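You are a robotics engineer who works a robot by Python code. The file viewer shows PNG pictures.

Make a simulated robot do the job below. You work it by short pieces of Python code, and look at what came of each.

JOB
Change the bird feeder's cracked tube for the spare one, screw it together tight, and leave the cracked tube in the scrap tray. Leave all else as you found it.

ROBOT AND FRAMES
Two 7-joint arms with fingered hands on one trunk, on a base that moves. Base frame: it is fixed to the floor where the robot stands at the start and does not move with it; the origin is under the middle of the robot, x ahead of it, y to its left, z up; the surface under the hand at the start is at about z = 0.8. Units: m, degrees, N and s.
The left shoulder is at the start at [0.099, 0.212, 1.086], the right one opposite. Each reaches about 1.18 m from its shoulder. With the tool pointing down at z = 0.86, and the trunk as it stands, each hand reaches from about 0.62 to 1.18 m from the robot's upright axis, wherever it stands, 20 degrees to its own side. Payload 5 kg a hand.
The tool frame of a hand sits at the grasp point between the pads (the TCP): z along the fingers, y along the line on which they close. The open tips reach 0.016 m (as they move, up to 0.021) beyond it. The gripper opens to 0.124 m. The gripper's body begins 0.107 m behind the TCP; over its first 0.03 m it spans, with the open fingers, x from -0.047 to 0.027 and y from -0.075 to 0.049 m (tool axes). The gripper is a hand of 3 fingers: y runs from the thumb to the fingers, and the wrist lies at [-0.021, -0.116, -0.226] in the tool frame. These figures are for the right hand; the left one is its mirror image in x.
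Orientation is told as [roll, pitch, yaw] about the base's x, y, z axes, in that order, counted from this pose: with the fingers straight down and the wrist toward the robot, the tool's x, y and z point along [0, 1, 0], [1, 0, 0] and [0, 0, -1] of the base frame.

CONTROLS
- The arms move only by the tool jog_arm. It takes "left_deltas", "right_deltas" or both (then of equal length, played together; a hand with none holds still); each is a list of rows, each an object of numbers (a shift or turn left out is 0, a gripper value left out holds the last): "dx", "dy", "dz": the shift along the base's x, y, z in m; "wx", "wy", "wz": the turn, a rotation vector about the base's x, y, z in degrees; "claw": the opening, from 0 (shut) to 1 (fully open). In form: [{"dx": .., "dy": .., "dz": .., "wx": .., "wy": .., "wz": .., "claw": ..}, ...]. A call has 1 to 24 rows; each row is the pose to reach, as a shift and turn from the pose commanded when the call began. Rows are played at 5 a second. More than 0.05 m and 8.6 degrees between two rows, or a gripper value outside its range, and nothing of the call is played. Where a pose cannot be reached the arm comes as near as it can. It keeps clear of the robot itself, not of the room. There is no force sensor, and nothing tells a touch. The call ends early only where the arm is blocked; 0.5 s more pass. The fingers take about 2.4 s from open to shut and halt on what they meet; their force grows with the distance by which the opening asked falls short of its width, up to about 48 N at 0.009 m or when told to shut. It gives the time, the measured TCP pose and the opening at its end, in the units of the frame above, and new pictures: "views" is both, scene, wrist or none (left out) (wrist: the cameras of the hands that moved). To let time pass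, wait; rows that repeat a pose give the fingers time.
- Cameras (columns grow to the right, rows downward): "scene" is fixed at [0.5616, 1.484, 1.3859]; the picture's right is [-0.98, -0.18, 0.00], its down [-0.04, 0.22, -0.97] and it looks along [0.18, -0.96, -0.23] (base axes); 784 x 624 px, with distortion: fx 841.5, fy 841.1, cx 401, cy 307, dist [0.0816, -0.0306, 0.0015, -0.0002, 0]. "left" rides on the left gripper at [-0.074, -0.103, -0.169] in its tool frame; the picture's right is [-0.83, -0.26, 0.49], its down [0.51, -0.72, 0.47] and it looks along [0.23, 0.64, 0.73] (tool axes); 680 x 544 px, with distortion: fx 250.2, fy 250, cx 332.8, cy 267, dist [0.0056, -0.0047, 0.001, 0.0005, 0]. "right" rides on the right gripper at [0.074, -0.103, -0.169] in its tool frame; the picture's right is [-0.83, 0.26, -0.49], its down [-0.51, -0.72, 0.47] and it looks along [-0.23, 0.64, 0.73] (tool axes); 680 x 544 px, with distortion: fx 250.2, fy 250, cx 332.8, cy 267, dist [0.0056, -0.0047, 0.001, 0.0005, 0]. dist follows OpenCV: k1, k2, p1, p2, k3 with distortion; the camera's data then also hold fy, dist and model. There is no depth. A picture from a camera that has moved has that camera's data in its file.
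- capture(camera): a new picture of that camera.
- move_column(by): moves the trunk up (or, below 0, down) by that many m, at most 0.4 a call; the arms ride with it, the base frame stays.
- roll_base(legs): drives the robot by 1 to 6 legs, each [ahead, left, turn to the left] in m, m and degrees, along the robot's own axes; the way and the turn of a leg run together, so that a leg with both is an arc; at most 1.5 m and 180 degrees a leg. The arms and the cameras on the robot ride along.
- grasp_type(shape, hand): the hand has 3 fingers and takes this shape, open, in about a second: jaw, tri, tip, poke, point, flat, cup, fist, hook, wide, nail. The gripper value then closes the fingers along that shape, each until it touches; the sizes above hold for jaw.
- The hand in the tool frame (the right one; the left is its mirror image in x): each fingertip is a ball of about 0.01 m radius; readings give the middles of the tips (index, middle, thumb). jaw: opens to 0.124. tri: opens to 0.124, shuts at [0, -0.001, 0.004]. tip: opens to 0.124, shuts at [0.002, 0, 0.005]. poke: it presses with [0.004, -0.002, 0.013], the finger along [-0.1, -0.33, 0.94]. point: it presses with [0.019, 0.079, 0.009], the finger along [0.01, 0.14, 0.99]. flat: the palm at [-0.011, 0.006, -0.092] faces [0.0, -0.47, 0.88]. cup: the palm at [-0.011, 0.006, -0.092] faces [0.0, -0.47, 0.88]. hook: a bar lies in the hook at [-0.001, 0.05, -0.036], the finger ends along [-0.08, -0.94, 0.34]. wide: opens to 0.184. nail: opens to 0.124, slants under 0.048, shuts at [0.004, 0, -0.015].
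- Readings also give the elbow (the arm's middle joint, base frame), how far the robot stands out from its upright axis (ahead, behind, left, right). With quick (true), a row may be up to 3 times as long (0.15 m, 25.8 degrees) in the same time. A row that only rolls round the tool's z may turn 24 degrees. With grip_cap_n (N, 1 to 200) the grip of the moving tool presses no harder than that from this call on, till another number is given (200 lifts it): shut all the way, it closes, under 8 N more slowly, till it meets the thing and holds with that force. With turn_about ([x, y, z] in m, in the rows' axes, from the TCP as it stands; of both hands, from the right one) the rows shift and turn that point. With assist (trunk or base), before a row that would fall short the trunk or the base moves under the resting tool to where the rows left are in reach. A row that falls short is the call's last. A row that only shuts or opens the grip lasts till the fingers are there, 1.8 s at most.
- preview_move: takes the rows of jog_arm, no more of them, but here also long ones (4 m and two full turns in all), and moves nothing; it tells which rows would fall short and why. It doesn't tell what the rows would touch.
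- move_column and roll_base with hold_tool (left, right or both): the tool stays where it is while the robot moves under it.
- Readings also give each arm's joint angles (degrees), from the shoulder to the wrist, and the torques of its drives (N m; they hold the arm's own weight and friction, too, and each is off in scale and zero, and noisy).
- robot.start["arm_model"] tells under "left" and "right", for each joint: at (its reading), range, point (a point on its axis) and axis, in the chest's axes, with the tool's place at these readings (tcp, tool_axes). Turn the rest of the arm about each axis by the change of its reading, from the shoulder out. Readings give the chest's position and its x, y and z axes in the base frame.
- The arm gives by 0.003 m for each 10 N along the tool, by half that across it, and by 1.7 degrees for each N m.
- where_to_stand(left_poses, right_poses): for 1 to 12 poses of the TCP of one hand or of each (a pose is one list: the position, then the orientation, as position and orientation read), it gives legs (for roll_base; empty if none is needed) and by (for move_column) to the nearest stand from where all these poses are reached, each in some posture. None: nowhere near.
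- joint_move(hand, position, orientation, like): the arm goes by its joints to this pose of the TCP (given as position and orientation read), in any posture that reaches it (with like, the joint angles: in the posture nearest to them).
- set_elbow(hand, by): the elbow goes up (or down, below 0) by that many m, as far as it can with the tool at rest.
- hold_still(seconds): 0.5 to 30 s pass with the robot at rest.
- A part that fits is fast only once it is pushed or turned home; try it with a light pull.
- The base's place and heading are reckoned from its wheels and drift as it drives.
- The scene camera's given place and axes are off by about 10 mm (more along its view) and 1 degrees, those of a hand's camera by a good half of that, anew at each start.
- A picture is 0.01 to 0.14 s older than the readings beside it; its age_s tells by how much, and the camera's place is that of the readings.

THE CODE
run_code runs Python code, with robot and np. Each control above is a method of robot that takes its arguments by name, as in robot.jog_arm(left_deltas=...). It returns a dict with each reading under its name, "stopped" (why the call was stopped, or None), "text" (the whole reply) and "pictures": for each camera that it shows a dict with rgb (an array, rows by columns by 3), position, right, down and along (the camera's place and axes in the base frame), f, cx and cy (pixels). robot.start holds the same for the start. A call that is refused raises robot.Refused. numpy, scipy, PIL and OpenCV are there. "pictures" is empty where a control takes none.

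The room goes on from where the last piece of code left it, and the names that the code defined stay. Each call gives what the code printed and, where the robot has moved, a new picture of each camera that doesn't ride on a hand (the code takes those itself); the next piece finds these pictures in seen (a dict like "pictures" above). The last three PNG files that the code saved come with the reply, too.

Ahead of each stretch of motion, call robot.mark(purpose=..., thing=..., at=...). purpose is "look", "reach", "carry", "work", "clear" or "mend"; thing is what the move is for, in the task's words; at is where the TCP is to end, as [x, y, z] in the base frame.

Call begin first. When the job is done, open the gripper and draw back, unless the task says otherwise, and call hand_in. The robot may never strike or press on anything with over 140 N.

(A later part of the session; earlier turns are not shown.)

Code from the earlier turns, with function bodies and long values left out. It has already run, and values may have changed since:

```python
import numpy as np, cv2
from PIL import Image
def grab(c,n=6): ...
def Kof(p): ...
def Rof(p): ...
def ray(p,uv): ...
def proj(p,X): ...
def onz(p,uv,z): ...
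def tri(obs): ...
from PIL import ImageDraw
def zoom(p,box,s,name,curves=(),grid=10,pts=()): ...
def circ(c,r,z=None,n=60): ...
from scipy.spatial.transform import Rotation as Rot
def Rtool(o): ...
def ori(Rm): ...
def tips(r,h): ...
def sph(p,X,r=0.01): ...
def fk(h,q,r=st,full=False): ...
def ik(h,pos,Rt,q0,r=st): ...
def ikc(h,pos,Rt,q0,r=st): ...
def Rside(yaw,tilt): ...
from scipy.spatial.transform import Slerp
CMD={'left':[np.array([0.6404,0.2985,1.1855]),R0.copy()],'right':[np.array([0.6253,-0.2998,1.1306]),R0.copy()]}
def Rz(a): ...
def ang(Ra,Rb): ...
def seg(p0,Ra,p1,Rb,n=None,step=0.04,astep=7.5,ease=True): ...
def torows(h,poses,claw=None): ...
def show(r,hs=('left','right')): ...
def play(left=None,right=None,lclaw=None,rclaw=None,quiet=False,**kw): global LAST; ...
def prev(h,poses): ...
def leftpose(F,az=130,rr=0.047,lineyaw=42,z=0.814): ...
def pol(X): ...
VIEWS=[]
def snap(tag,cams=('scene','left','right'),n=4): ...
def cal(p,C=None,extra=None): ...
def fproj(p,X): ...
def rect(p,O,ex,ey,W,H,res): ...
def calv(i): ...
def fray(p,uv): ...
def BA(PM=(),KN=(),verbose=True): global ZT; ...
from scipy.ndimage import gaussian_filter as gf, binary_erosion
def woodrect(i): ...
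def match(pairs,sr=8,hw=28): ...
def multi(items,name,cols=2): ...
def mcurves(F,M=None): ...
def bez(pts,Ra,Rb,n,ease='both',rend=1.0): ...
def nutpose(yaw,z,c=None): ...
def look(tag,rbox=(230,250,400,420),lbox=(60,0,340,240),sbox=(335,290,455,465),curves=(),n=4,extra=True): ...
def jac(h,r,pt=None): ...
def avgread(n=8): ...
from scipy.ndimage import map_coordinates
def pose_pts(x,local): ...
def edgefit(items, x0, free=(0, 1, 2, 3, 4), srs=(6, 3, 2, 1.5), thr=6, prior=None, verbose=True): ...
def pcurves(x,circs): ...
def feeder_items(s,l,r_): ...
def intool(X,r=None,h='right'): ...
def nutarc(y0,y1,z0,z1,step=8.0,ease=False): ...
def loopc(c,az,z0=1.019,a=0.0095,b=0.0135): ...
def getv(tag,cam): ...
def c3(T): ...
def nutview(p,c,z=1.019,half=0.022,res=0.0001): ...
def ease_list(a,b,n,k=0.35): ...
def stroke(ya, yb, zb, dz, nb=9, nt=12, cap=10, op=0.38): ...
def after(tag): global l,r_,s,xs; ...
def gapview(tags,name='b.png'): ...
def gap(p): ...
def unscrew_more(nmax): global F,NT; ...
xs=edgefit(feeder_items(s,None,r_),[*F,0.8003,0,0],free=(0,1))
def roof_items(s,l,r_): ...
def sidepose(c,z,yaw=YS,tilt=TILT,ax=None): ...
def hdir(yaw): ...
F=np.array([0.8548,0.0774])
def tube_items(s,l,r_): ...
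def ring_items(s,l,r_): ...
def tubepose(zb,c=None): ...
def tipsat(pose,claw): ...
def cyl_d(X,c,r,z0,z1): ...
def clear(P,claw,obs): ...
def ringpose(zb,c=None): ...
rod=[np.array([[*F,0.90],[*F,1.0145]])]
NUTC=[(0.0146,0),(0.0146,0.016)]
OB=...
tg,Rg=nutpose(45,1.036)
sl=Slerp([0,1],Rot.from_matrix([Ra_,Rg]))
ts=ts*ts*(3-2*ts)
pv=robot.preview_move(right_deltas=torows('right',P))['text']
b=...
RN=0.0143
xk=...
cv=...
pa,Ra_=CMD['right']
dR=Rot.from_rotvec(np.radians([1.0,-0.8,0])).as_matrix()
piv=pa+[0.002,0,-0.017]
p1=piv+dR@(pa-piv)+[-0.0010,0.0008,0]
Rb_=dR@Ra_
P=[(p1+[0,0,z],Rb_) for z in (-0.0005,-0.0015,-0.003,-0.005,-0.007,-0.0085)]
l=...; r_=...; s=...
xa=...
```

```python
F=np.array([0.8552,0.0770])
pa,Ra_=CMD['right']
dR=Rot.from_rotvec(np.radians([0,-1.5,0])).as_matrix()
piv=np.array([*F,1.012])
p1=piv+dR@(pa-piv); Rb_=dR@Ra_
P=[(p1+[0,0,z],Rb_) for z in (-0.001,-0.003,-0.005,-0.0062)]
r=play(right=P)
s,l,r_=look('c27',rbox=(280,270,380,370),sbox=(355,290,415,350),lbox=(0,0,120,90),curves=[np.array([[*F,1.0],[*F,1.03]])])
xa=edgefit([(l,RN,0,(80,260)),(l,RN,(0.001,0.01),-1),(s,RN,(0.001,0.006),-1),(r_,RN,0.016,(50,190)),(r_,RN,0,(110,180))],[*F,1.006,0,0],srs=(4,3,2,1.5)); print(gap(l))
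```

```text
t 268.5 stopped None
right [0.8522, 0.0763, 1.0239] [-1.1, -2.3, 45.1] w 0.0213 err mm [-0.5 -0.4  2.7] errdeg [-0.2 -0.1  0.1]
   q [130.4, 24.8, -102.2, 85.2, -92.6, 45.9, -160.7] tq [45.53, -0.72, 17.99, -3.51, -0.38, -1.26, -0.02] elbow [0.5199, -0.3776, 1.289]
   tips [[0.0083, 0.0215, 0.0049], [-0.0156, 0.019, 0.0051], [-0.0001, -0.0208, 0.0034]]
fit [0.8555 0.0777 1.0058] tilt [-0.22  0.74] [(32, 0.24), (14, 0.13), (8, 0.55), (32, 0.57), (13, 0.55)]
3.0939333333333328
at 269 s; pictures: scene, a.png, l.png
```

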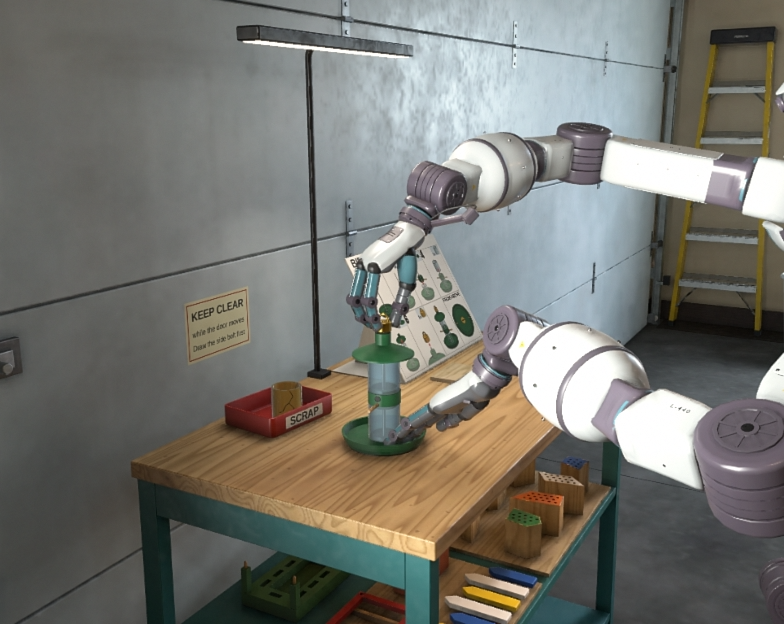

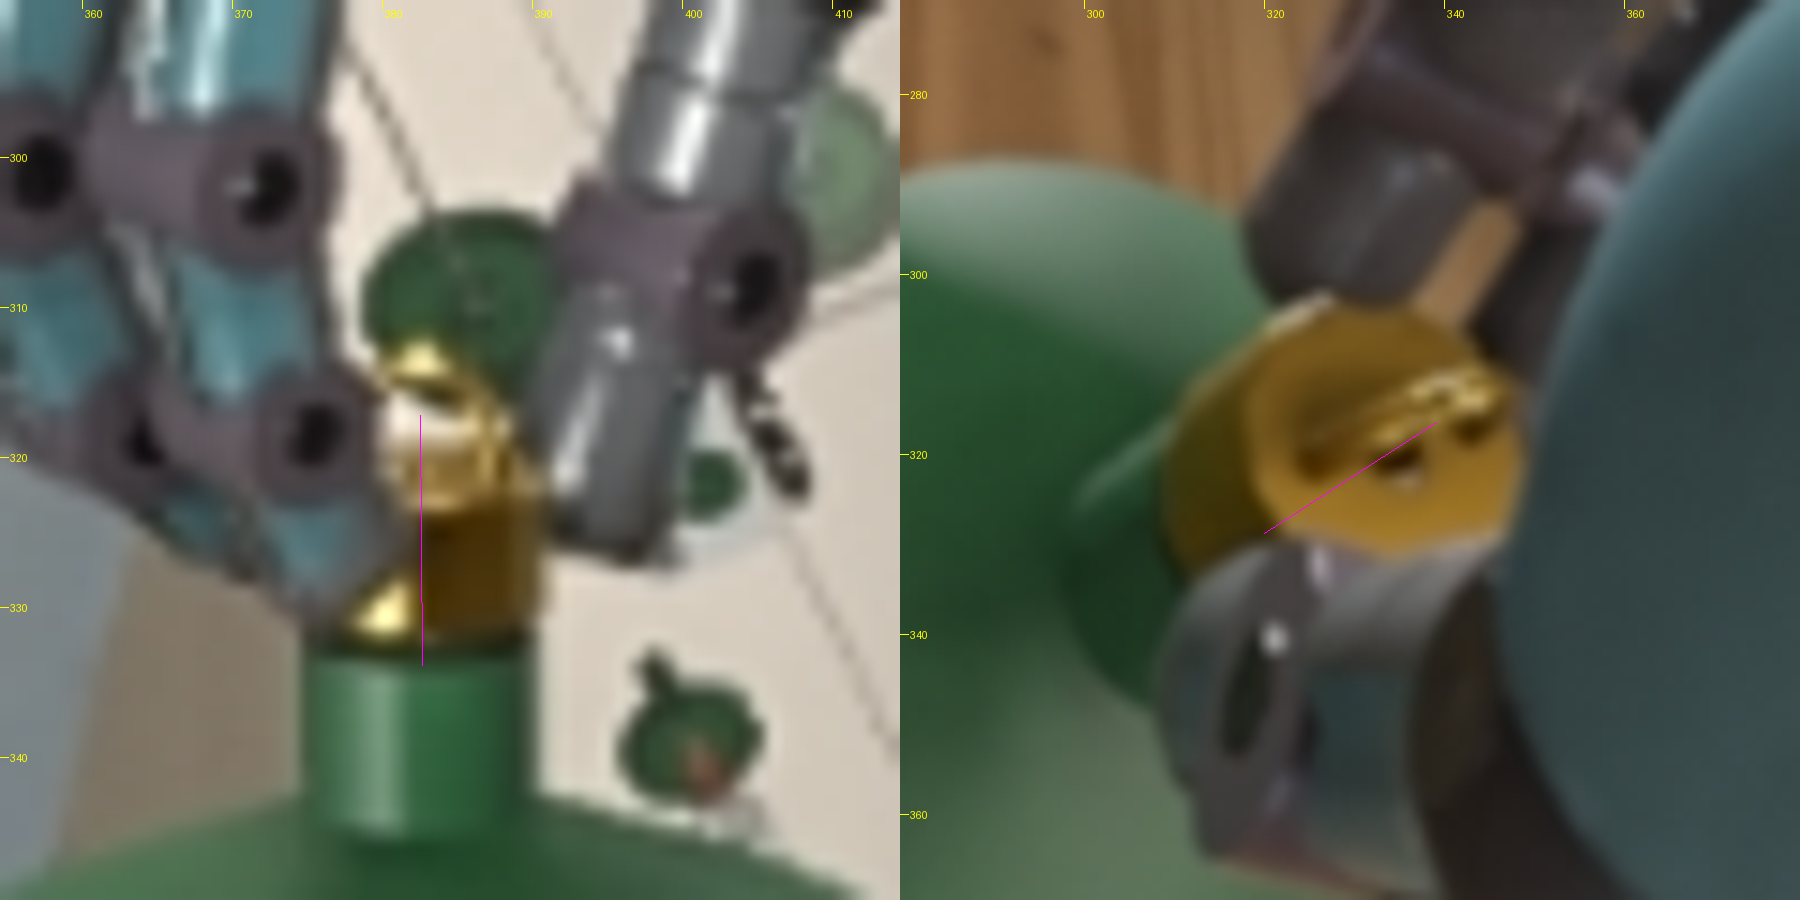

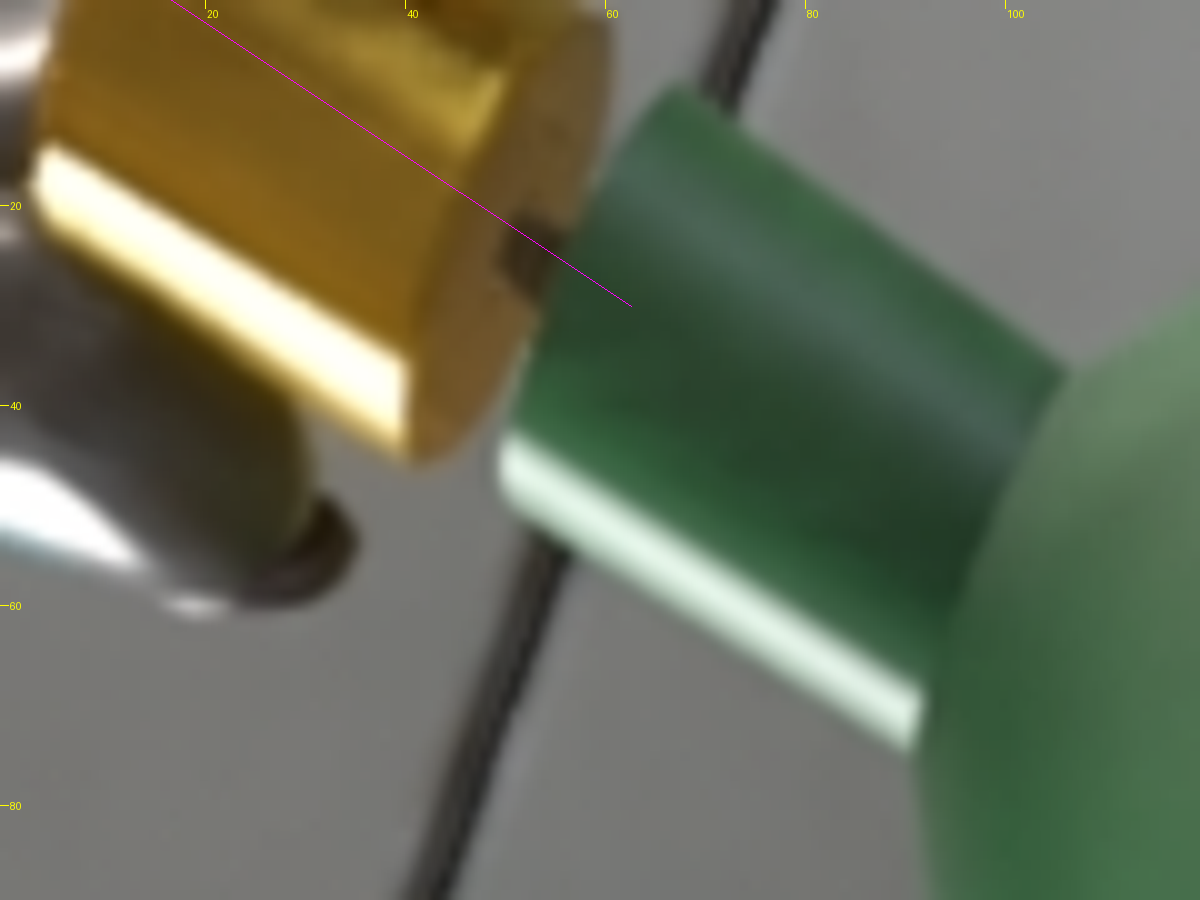

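```python
pa,Ra_=CMD['right']
st=np.array([3,6]+[8.35]*14+[6,3.1]); an=np.cumsum(st); print(an[-1])
c=np.array([*F,0])
P=[]
for a in an:
    Z=Rot.from_euler('z',-a,degrees=True).as_matrix()
    P.append((c+Z@(pa-c)+[0,0,-0.0005*a/135],Z@Ra_))
robot.mark(purpose='work',thing='cap nut',at=[float(v) for v in P[-1][0]])
pv=robot.preview_move(right_deltas=torows('right',P))['text']; print(pv)
if pv.startswith('every row'):
    r=play(right=P)
    after('t1'); print(gap(l))
```

```text
134.99999999999997
every row is in reach
right fingertips at the last pose, as now bent (base frame): [[0.864, 0.058, 1.017], [0.84, 0.06, 1.017], [0.856, 0.1, 1.018]]
t 272.6 stopped None
right [0.8573, 0.0773, 1.0224] [-0.8, -2.3, -90.3] w 0.0211 err mm [ 0.5 -1.7  1.7] errdeg [ 0.  -0.1 -0.3]
   q [128.2, -6.3, -104.5, 48.1, -97.7, 115.9, -42.1] tq [46.95, 1.39, 10.52, -4.05, -0.44, 0.89, -0.18] elbow [0.5451, -0.1261, 1.27]
   tips [[0.0083, 0.0215, 0.0049], [-0.0156, 0.019, 0.0051], [0.0007, -0.0207, 0.0041]]
(array([-0.0017,  0.0015]), np.float64(0.02234305488958622)) [1.0183 1.0183 1.0175]
fit [0.8549 0.0777 0.8003] tilt [0. 0.] [(24, 0.19), (25, 0.21), (28, 0.44), (32, 0.46), (31, 0.28), (14, 0.89), (14, 0.71), (14, 0.25), (14, 0.33), (64, 0.26)]
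3.3667888888888866
at 273 s; pictures: scene, a.png, l.png
```

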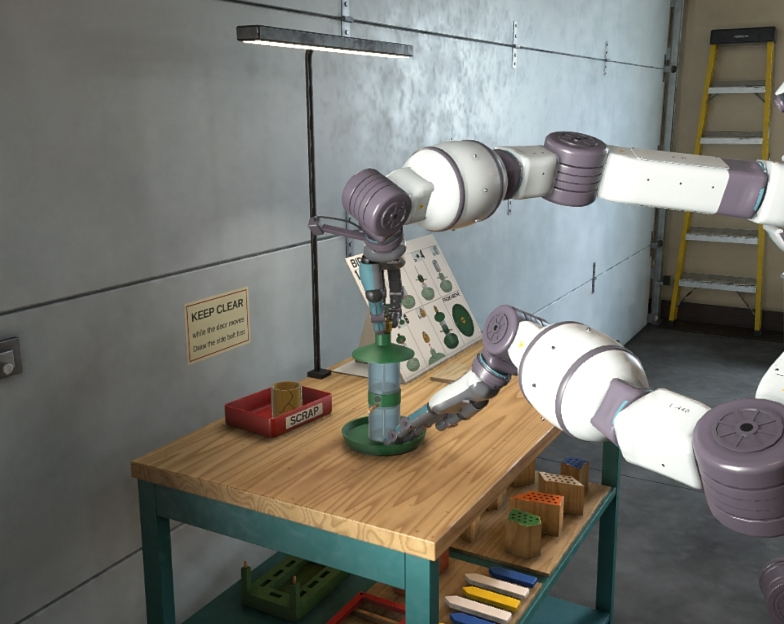

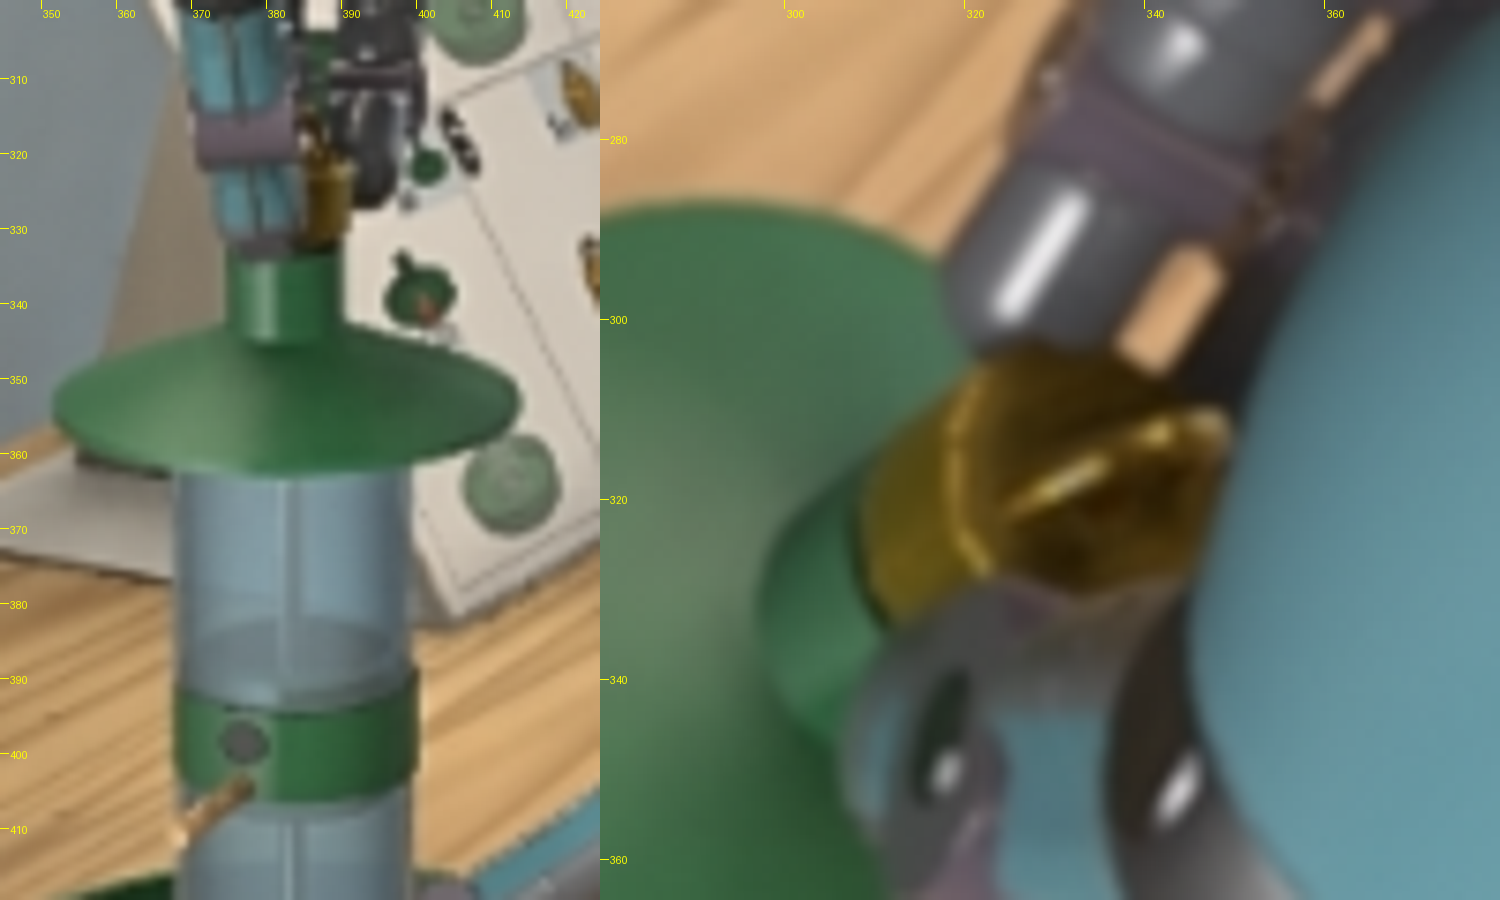

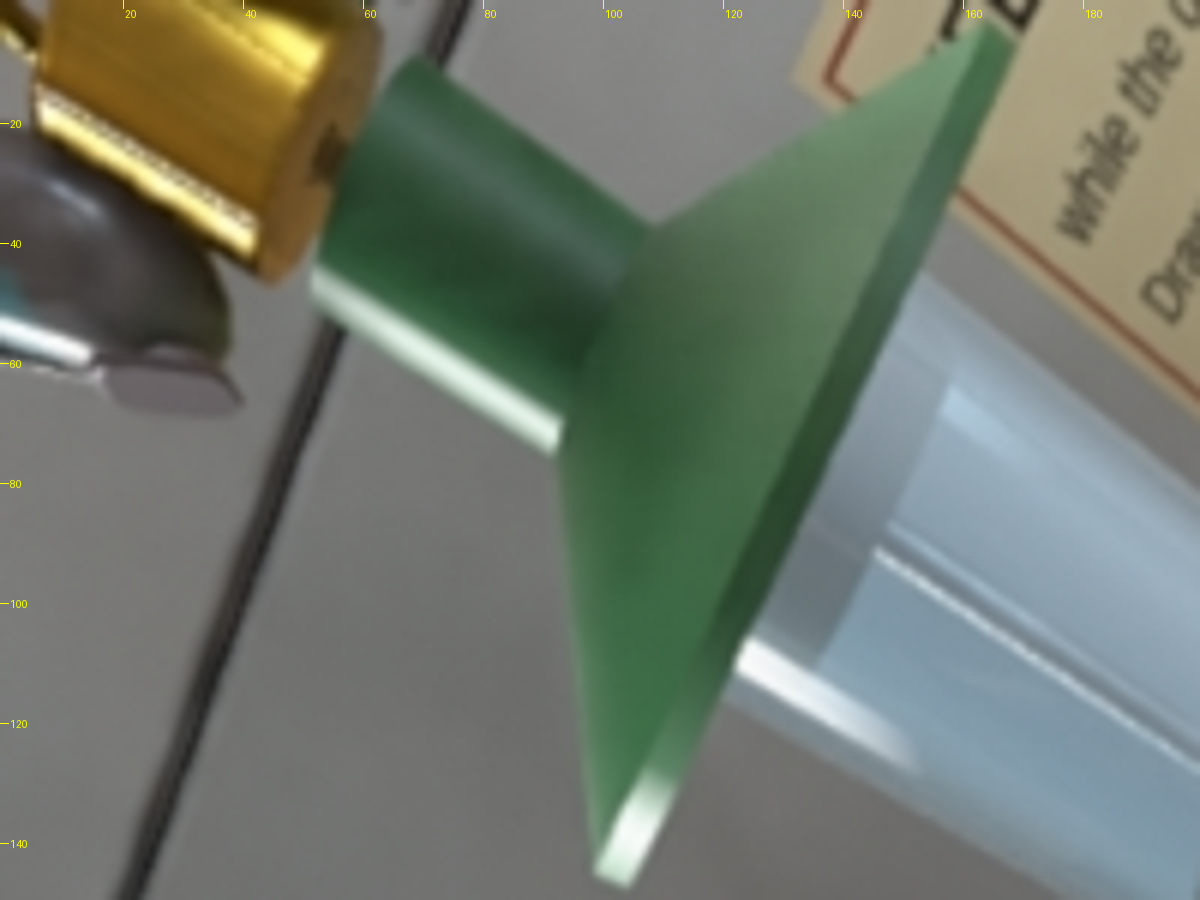

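```python
F=np.array([0.8550,0.0773])
def stroke2(ya,yb,zb,dz,nb=9,nt=12,cap=10,op=0.38,first=False):
    cur=tuple(CMD['right']); y0=ori(cur[1])[2]; z0=cur[0][2]
    P=[cur]; C=[0.31]
    if first: z0=z0-0.001; P.append(nutpose(y0+3,z0)); C.append(op); y0+=3
    for y,z in zip(ease_list(y0,ya,nb),ease_list(z0,zb,nb)): P.append(nutpose(y,z)); C.append(op)
    C[-1]=0.32
    P.append(P[-1]); C.append(0.0)
    for y,z in zip(ease_list(ya,yb,nt),ease_list(zb,zb+dz,nt)): P.append(nutpose(y,z)); C.append(0.0)
    robot.mark(purpose='work',thing='cap nut',at=[float(v) for v in P[-1][0]])
    return play(right=P,rclaw=C,grip_cap_n=cap)
r=stroke2(45,-90,1.0150,-0.0012,first=True)
after('t2'); print(gap(l))
```

```text
t 280.2 stopped None
right [0.8559, 0.0774, 1.0154] [0.3, 0.1, -90.0] w 0.021 err mm [ 1.4 -1.1  1.6] errdeg [ 0.1 -0.3 -0. ]
   q [127.7, -4.0, -102.5, 51.8, -98.3, 114.6, -39.8] tq [48.29, 0.76, 12.65, -2.97, -0.52, -0.01, -0.12] elbow [0.5475, -0.1418, 1.2696]
   tips [[0.0088, 0.0217, 0.0055], [-0.0147, 0.0157, 0.0044], [0.0005, -0.0213, 0.0032]]
(array([0.0016, 0.0008]), np.float64(0.022112632531563956)) [1.0099 1.0109 1.0122]
fit [0.855  0.0781 0.8003] tilt [0. 0.] [(24, 0.26), (25, 0.16), (27, 0.42), (31, 0.45), (32, 0.32), (14, 0.99), (14, 0.8), (14, 0.14), (14, 0.24), (64, 0.25)]
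6.545581481481479
at 280 s; pictures: scene, a.png, l.png
```

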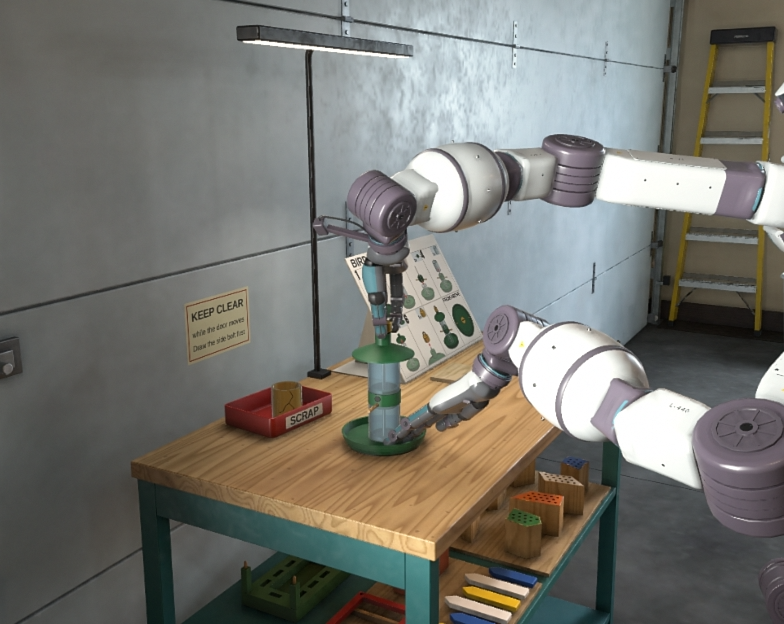

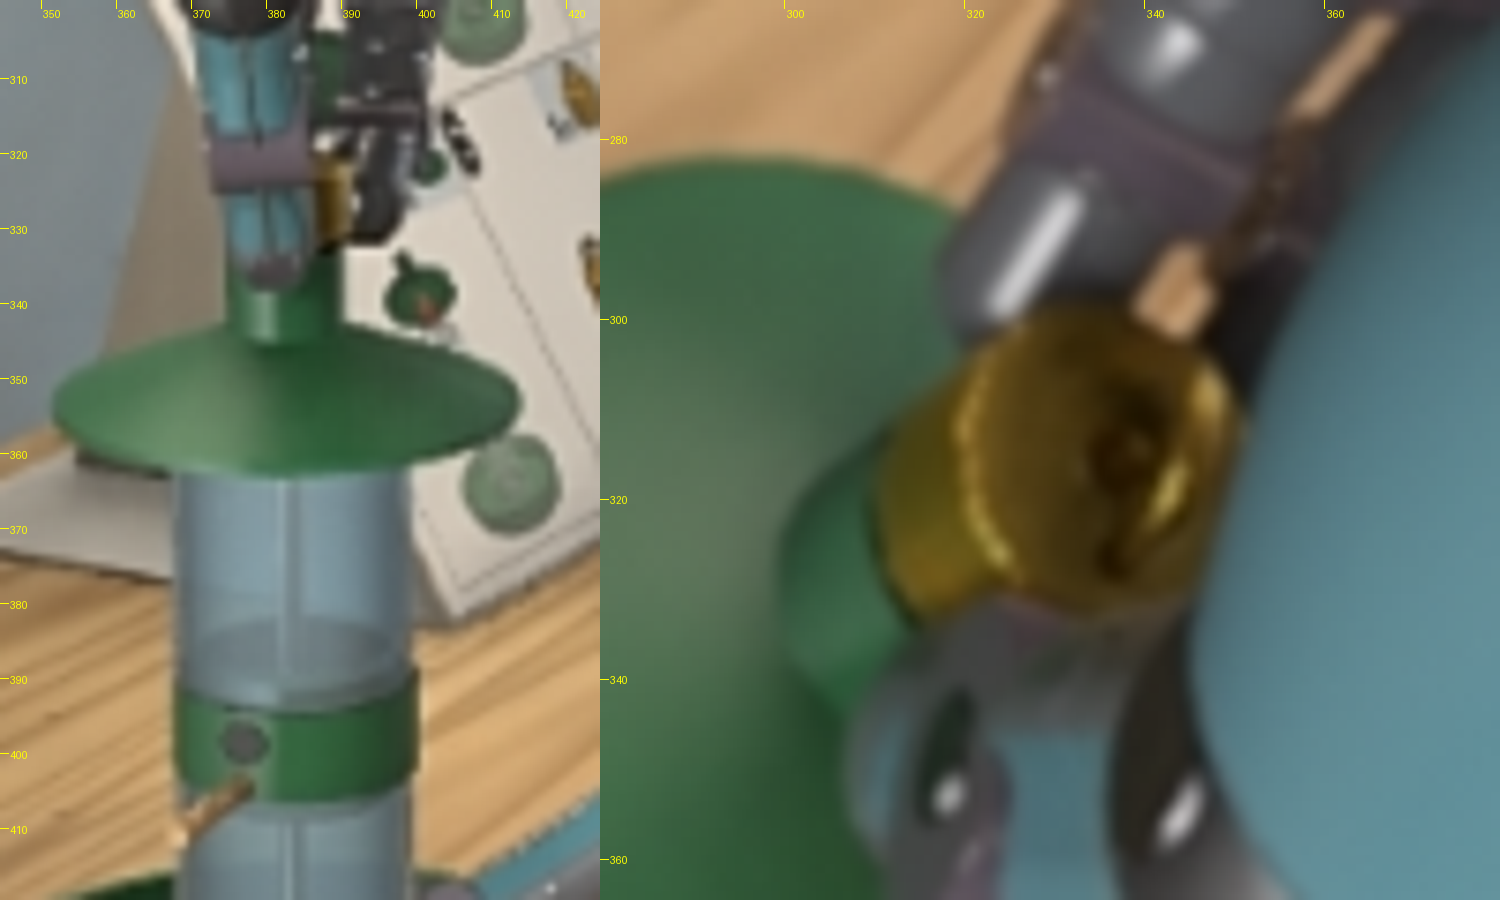

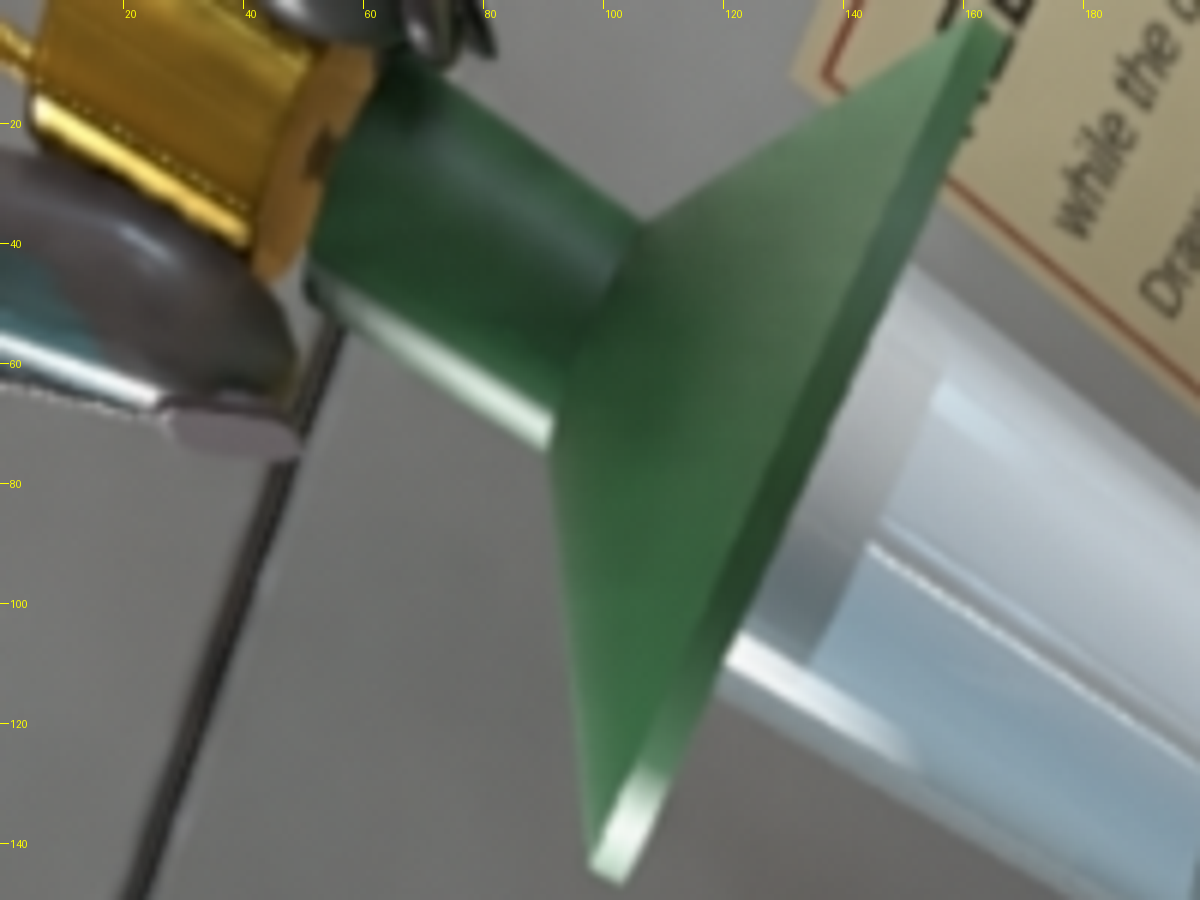

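```python
def gap2(p,z0=None,v=False):
    xr_=edgefit([(p,0.055,0,(110,230)),(p,0.055,0.003,(110,230)),(p,0.0138,(0.026,0.036),1),(p,0.0138,(0.026,0.036),-1),(p,0.0138,0.0385,(130,210))],[*F,0.9637,0,0],free=(1,2),srs=(3,2,1.5),verbose=v)
    # profile across the gap, on both sides of the rod
    im=gf(p['rgb'].astype(np.float32),(0.5,0.5,0)); zs=np.arange(-0.004,0.009,0.00005); out=[]
    for rr in (0.0143,0.0138):
        pr=0
        for az in list(range(125,156,3))+list(range(186,216,3)):
            X=np.c_[np.full(len(zs),xr_[0]+rr*np.cos(np.radians(az))),np.full(len(zs),xr_[1]+rr*np.sin(np.radians(az))),xr_[2]+0.0385+zs]
            uv=proj(p,X); pr=pr+np.stack([map_coordinates(im[...,c],[uv[:,1],uv[:,0]],order=1,mode='nearest') for c in range(3)],-1)
        out.append(pr/21)
    return zs,out[0]
import matplotlib
def profplot(tags,name='b.png'):
    W=Image.new('RGB',(1300,60*len(tags)+20),'white'); d=ImageDraw.Draw(W)
    for k,t in enumerate(tags):
        zs,pr=gap2(getv(t,'left'))
        W.paste(Image.fromarray(np.clip(pr,0,255).astype(np.uint8)[None]).resize((1300,55)),(0,60*k)); d.text((3,60*k+3),t,fill='white')
    for z in range(-4,9): d.line([((z+4)*100,0),((z+4)*100,W.height)],fill='cyan'); d.text(((z+4)*100+2,W.height-15),str(z),fill='black')
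    W.save(name)
tags=[v['tag'] for v in VIEWS if v['cam']=='left' and v['tag'].startswith('turn')]; print(tags)
profplot(tags[:15]+['c27','t1','t2'])
```

```text
Traceback (most recent call last):
  File "code108", line 12, in <module>
    import matplotlib
ModuleNotFoundError: No module named 'matplotlib'
at 280 s; pictures: none, as the robot has not moved
```

```python
def profplot(tags,name='b.png'):
    W=Image.new('RGB',(1300,60*len(tags)+20),'white'); d=ImageDraw.Draw(W)
    for k,t in enumerate(tags):
        zs,pr=gap2(getv(t,'left'))
        W.paste(Image.fromarray(np.clip(pr,0,255).astype(np.uint8)[None]).resize((1300,55)),(0,60*k)); d.text((3,60*k+3),t,fill='white')
    for z in range(-4,9): d.line([((z+4)*100,0),((z+4)*100,W.height)],fill='cyan'); d.text(((z+4)*100+2,W.height-15),str(z),fill='black')
    W.save(name)
tags=[v['tag'] for v in VIEWS if v['cam']=='left' and v['tag'].startswith('turn')]; print(tags)
profplot(tags[:15]+['c27','t1','t2'])
gapview([tags[1],tags[4],tags[-2],'c27','t1','t2'],'a.png')
```

```text
['turn1', 'turn1b', 'turn2', 'turn3', 'turn4', 'turn5', 'turn6', 'turn7', 'turn8', 'turn9', 'turn10', 'turn11', 'turn12', 'turn13', 'turn14', 'turn15', 'turn16']
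at 280 s; pictures: b.png, a.png
```

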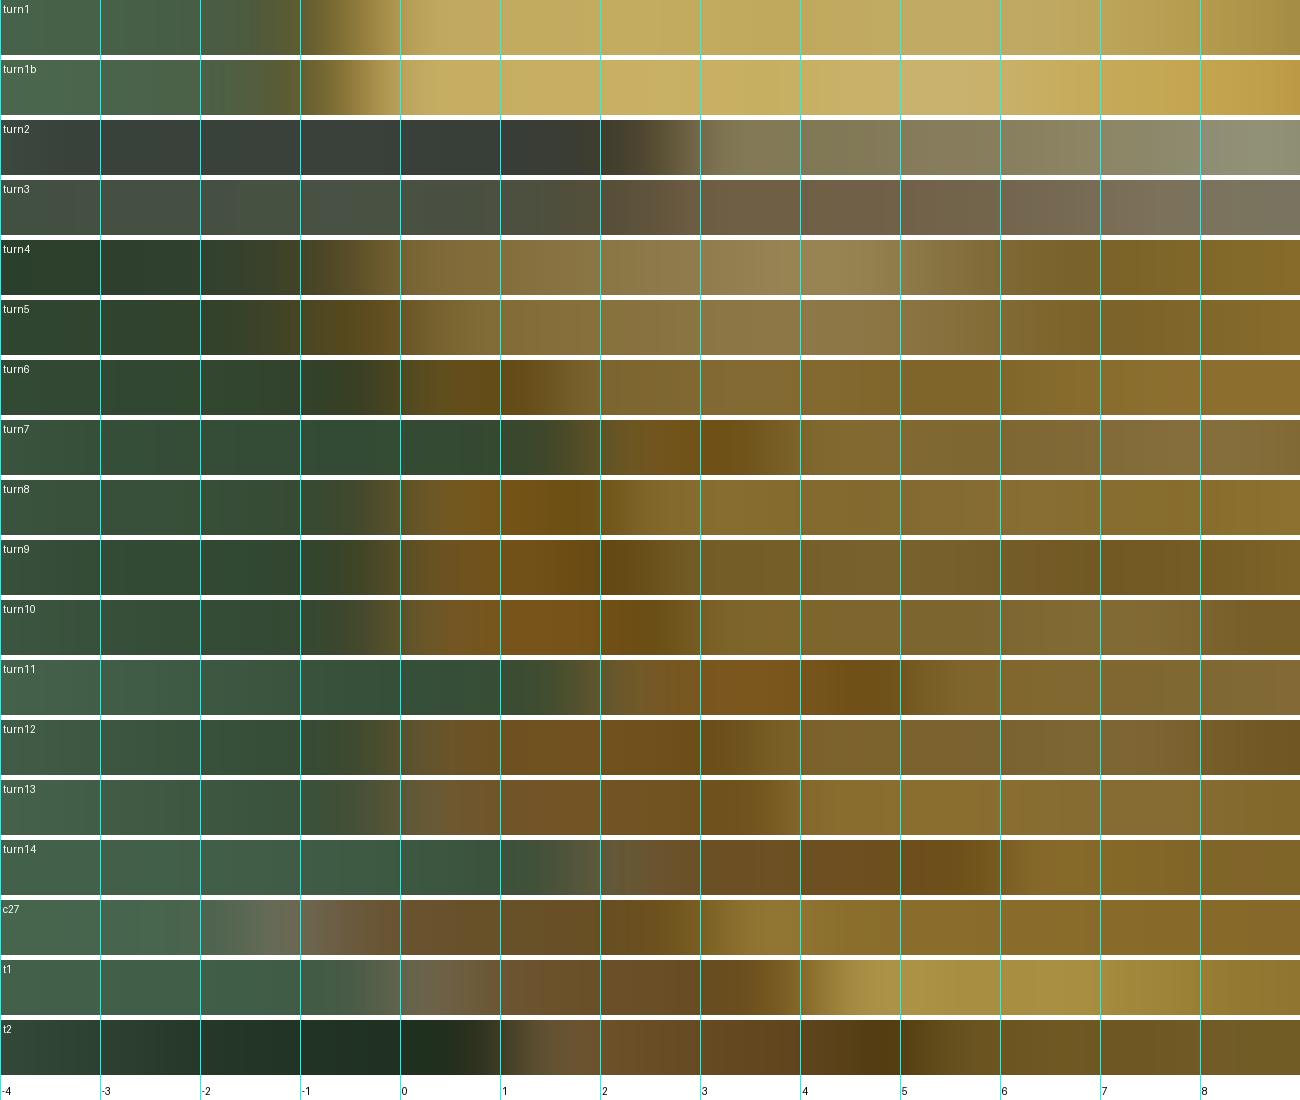

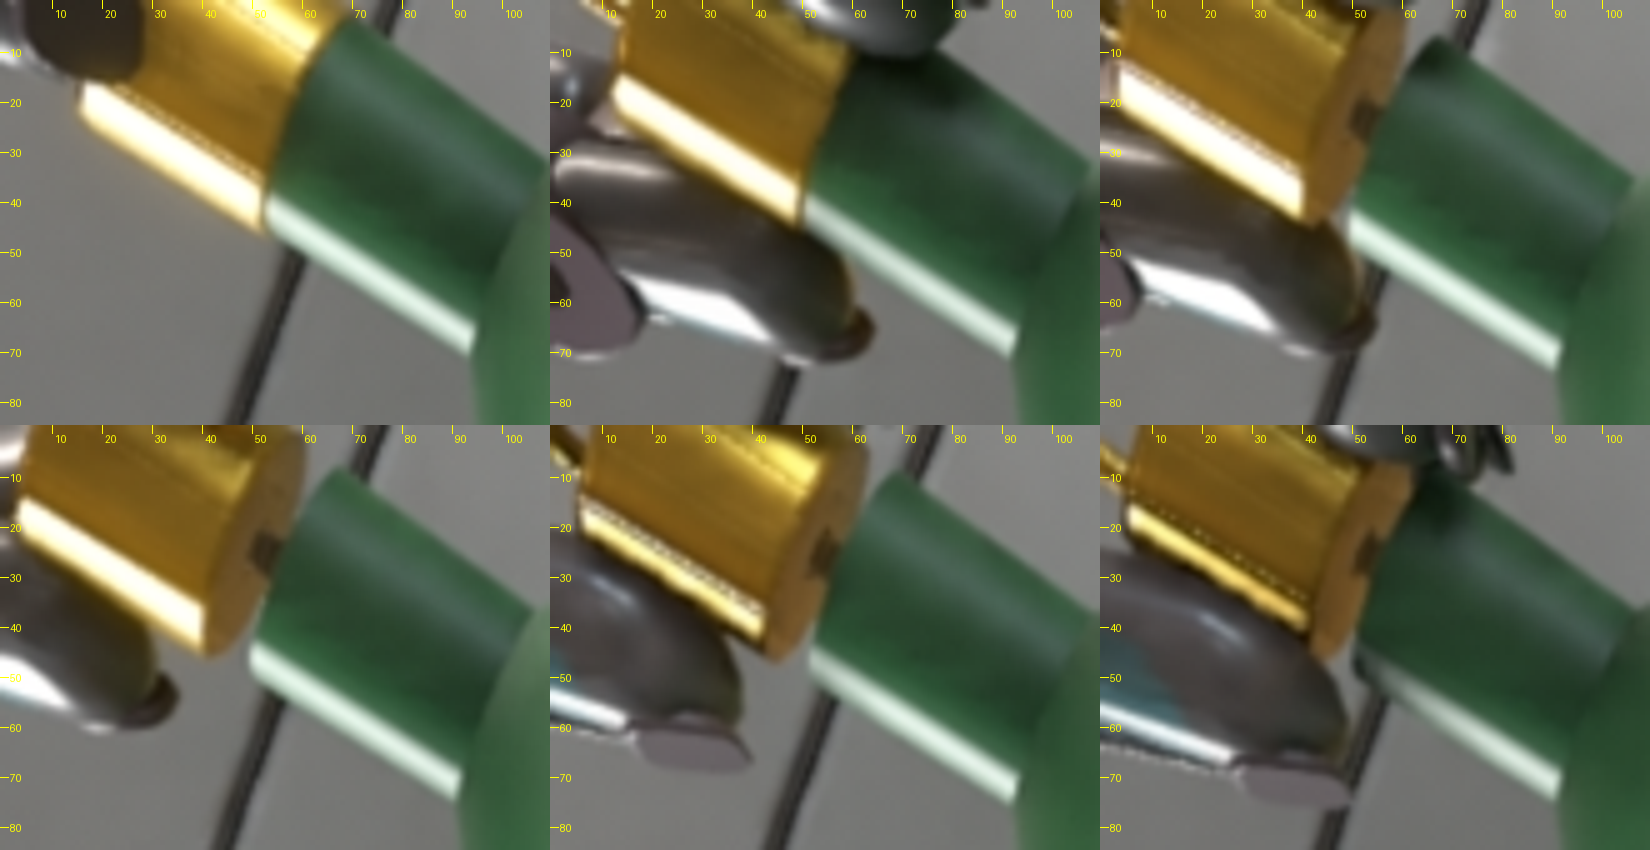

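```python
F=np.array([0.8550,0.0776]); gp=2.5
for k in (3,4,5):
    r=stroke2(45,-90,1.0122+gp/1000,-0.0008); gp-=0.28
    if r['stopped']: break
    after('t%d'%k)
    if np.linalg.norm(xs[:2]-F)>0.002: break
    F=0.6*F+0.4*(xs[:2]-[0,0.0003])
profplot(['turn10','turn11','turn12','turn13','c27','t1','t2','t3','t4','t5']); print(F)
```

```text
t 287.3 stopped None
right [0.8543, 0.0774, 1.0154] [0.4, -0.2, -90.2] w 0.0226 err mm [-0.2 -1.4  1.5] errdeg [-0.2 -0.4 -0.2]
   q [128.7, -4.4, -105.3, 51.8, -95.6, 113.2, -39.3] tq [51.12, 0.83, 12.91, -4.76, -0.73, 0.89, -0.05] elbow [0.5486, -0.1397, 1.2772]
   tips [[0.009, 0.0211, 0.0045], [-0.0161, 0.0169, 0.0041], [0.0005, -0.0213, 0.0032]]
(array([-0.0005,  0.001 ]), np.float64(0.022282590259316594)) [1.011  1.0112 1.0121]
fit [0.8555 0.0786 0.8003] tilt [0. 0.] [(24, 0.24), (25, 0.14), (27, 0.4), (30, 0.32), (34, 0.35), (13, 1.29), (14, 1.12), (14, 0.17), (14, 0.09), (63, 0.32)]
t 294.6 stopped None
right [0.8557, 0.0774, 1.0155] [0.5, 0.0, -90.2] w 0.0215 err mm [ 1.  -1.7  1.9] errdeg [-0.  -0.5 -0.2]
   q [127.7, -4.1, -102.5, 51.7, -98.4, 114.5, -39.7] tq [48.49, -0.84, 12.99, -2.18, 0.06, 0.6, -0.19] elbow [0.5492, -0.1433, 1.2683]
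   tips [[0.0081, 0.0203, 0.005], [-0.0155, 0.0169, 0.0049], [0.0005, -0.0213, 0.0032]]
(array([-0.0011,  0.0005]), np.float64(0.021842703708747285)) [1.0106 1.0105 1.0123]
fit [0.8556 0.0779 0.8003] tilt [0. 0.] [(24, 0.42), (25, 0.3), (28, 0.26), (32, 0.24), (33, 0.45), (12, 1.29), (14, 1.14), (14, 0.24), (14, 0.08), (62, 0.54)]
t 301.8 stopped None
right [0.8529, 0.0777, 1.0136] [0.0, 0.1, -90.1] w 0.0198 err mm [-1.9 -1.3  0.3] errdeg [ 0.1 -0.  -0.1]
   q [127.8, -4.3, -104.1, 51.5, -96.8, 113.7, -39.8] tq [49.94, -0.01, 12.43, -4.14, -0.54, 0.44, -0.1] elbow [0.5503, -0.142, 1.2716]
   tips [[0.0085, 0.0204, 0.0049], [-0.0168, 0.0156, 0.0046], [0.0006, -0.0233, 0.003]]
(array([-0.0006, -0.0005]), np.float64(0.022821436016482274)) [1.0087 1.009  1.0106]
fit [0.8554 0.078  0.8003] tilt [0. 0.] [(24, 0.3), (25, 0.24), (29, 0.25), (32, 0.24), (33, 0.4), (14, 1.2), (14, 1.0), (14, 0.15), (14, 0.01), (53, 0.75)]
[0.8554 0.0778]
at 302 s; pictures: scene, a.png, l.png, b.png
```

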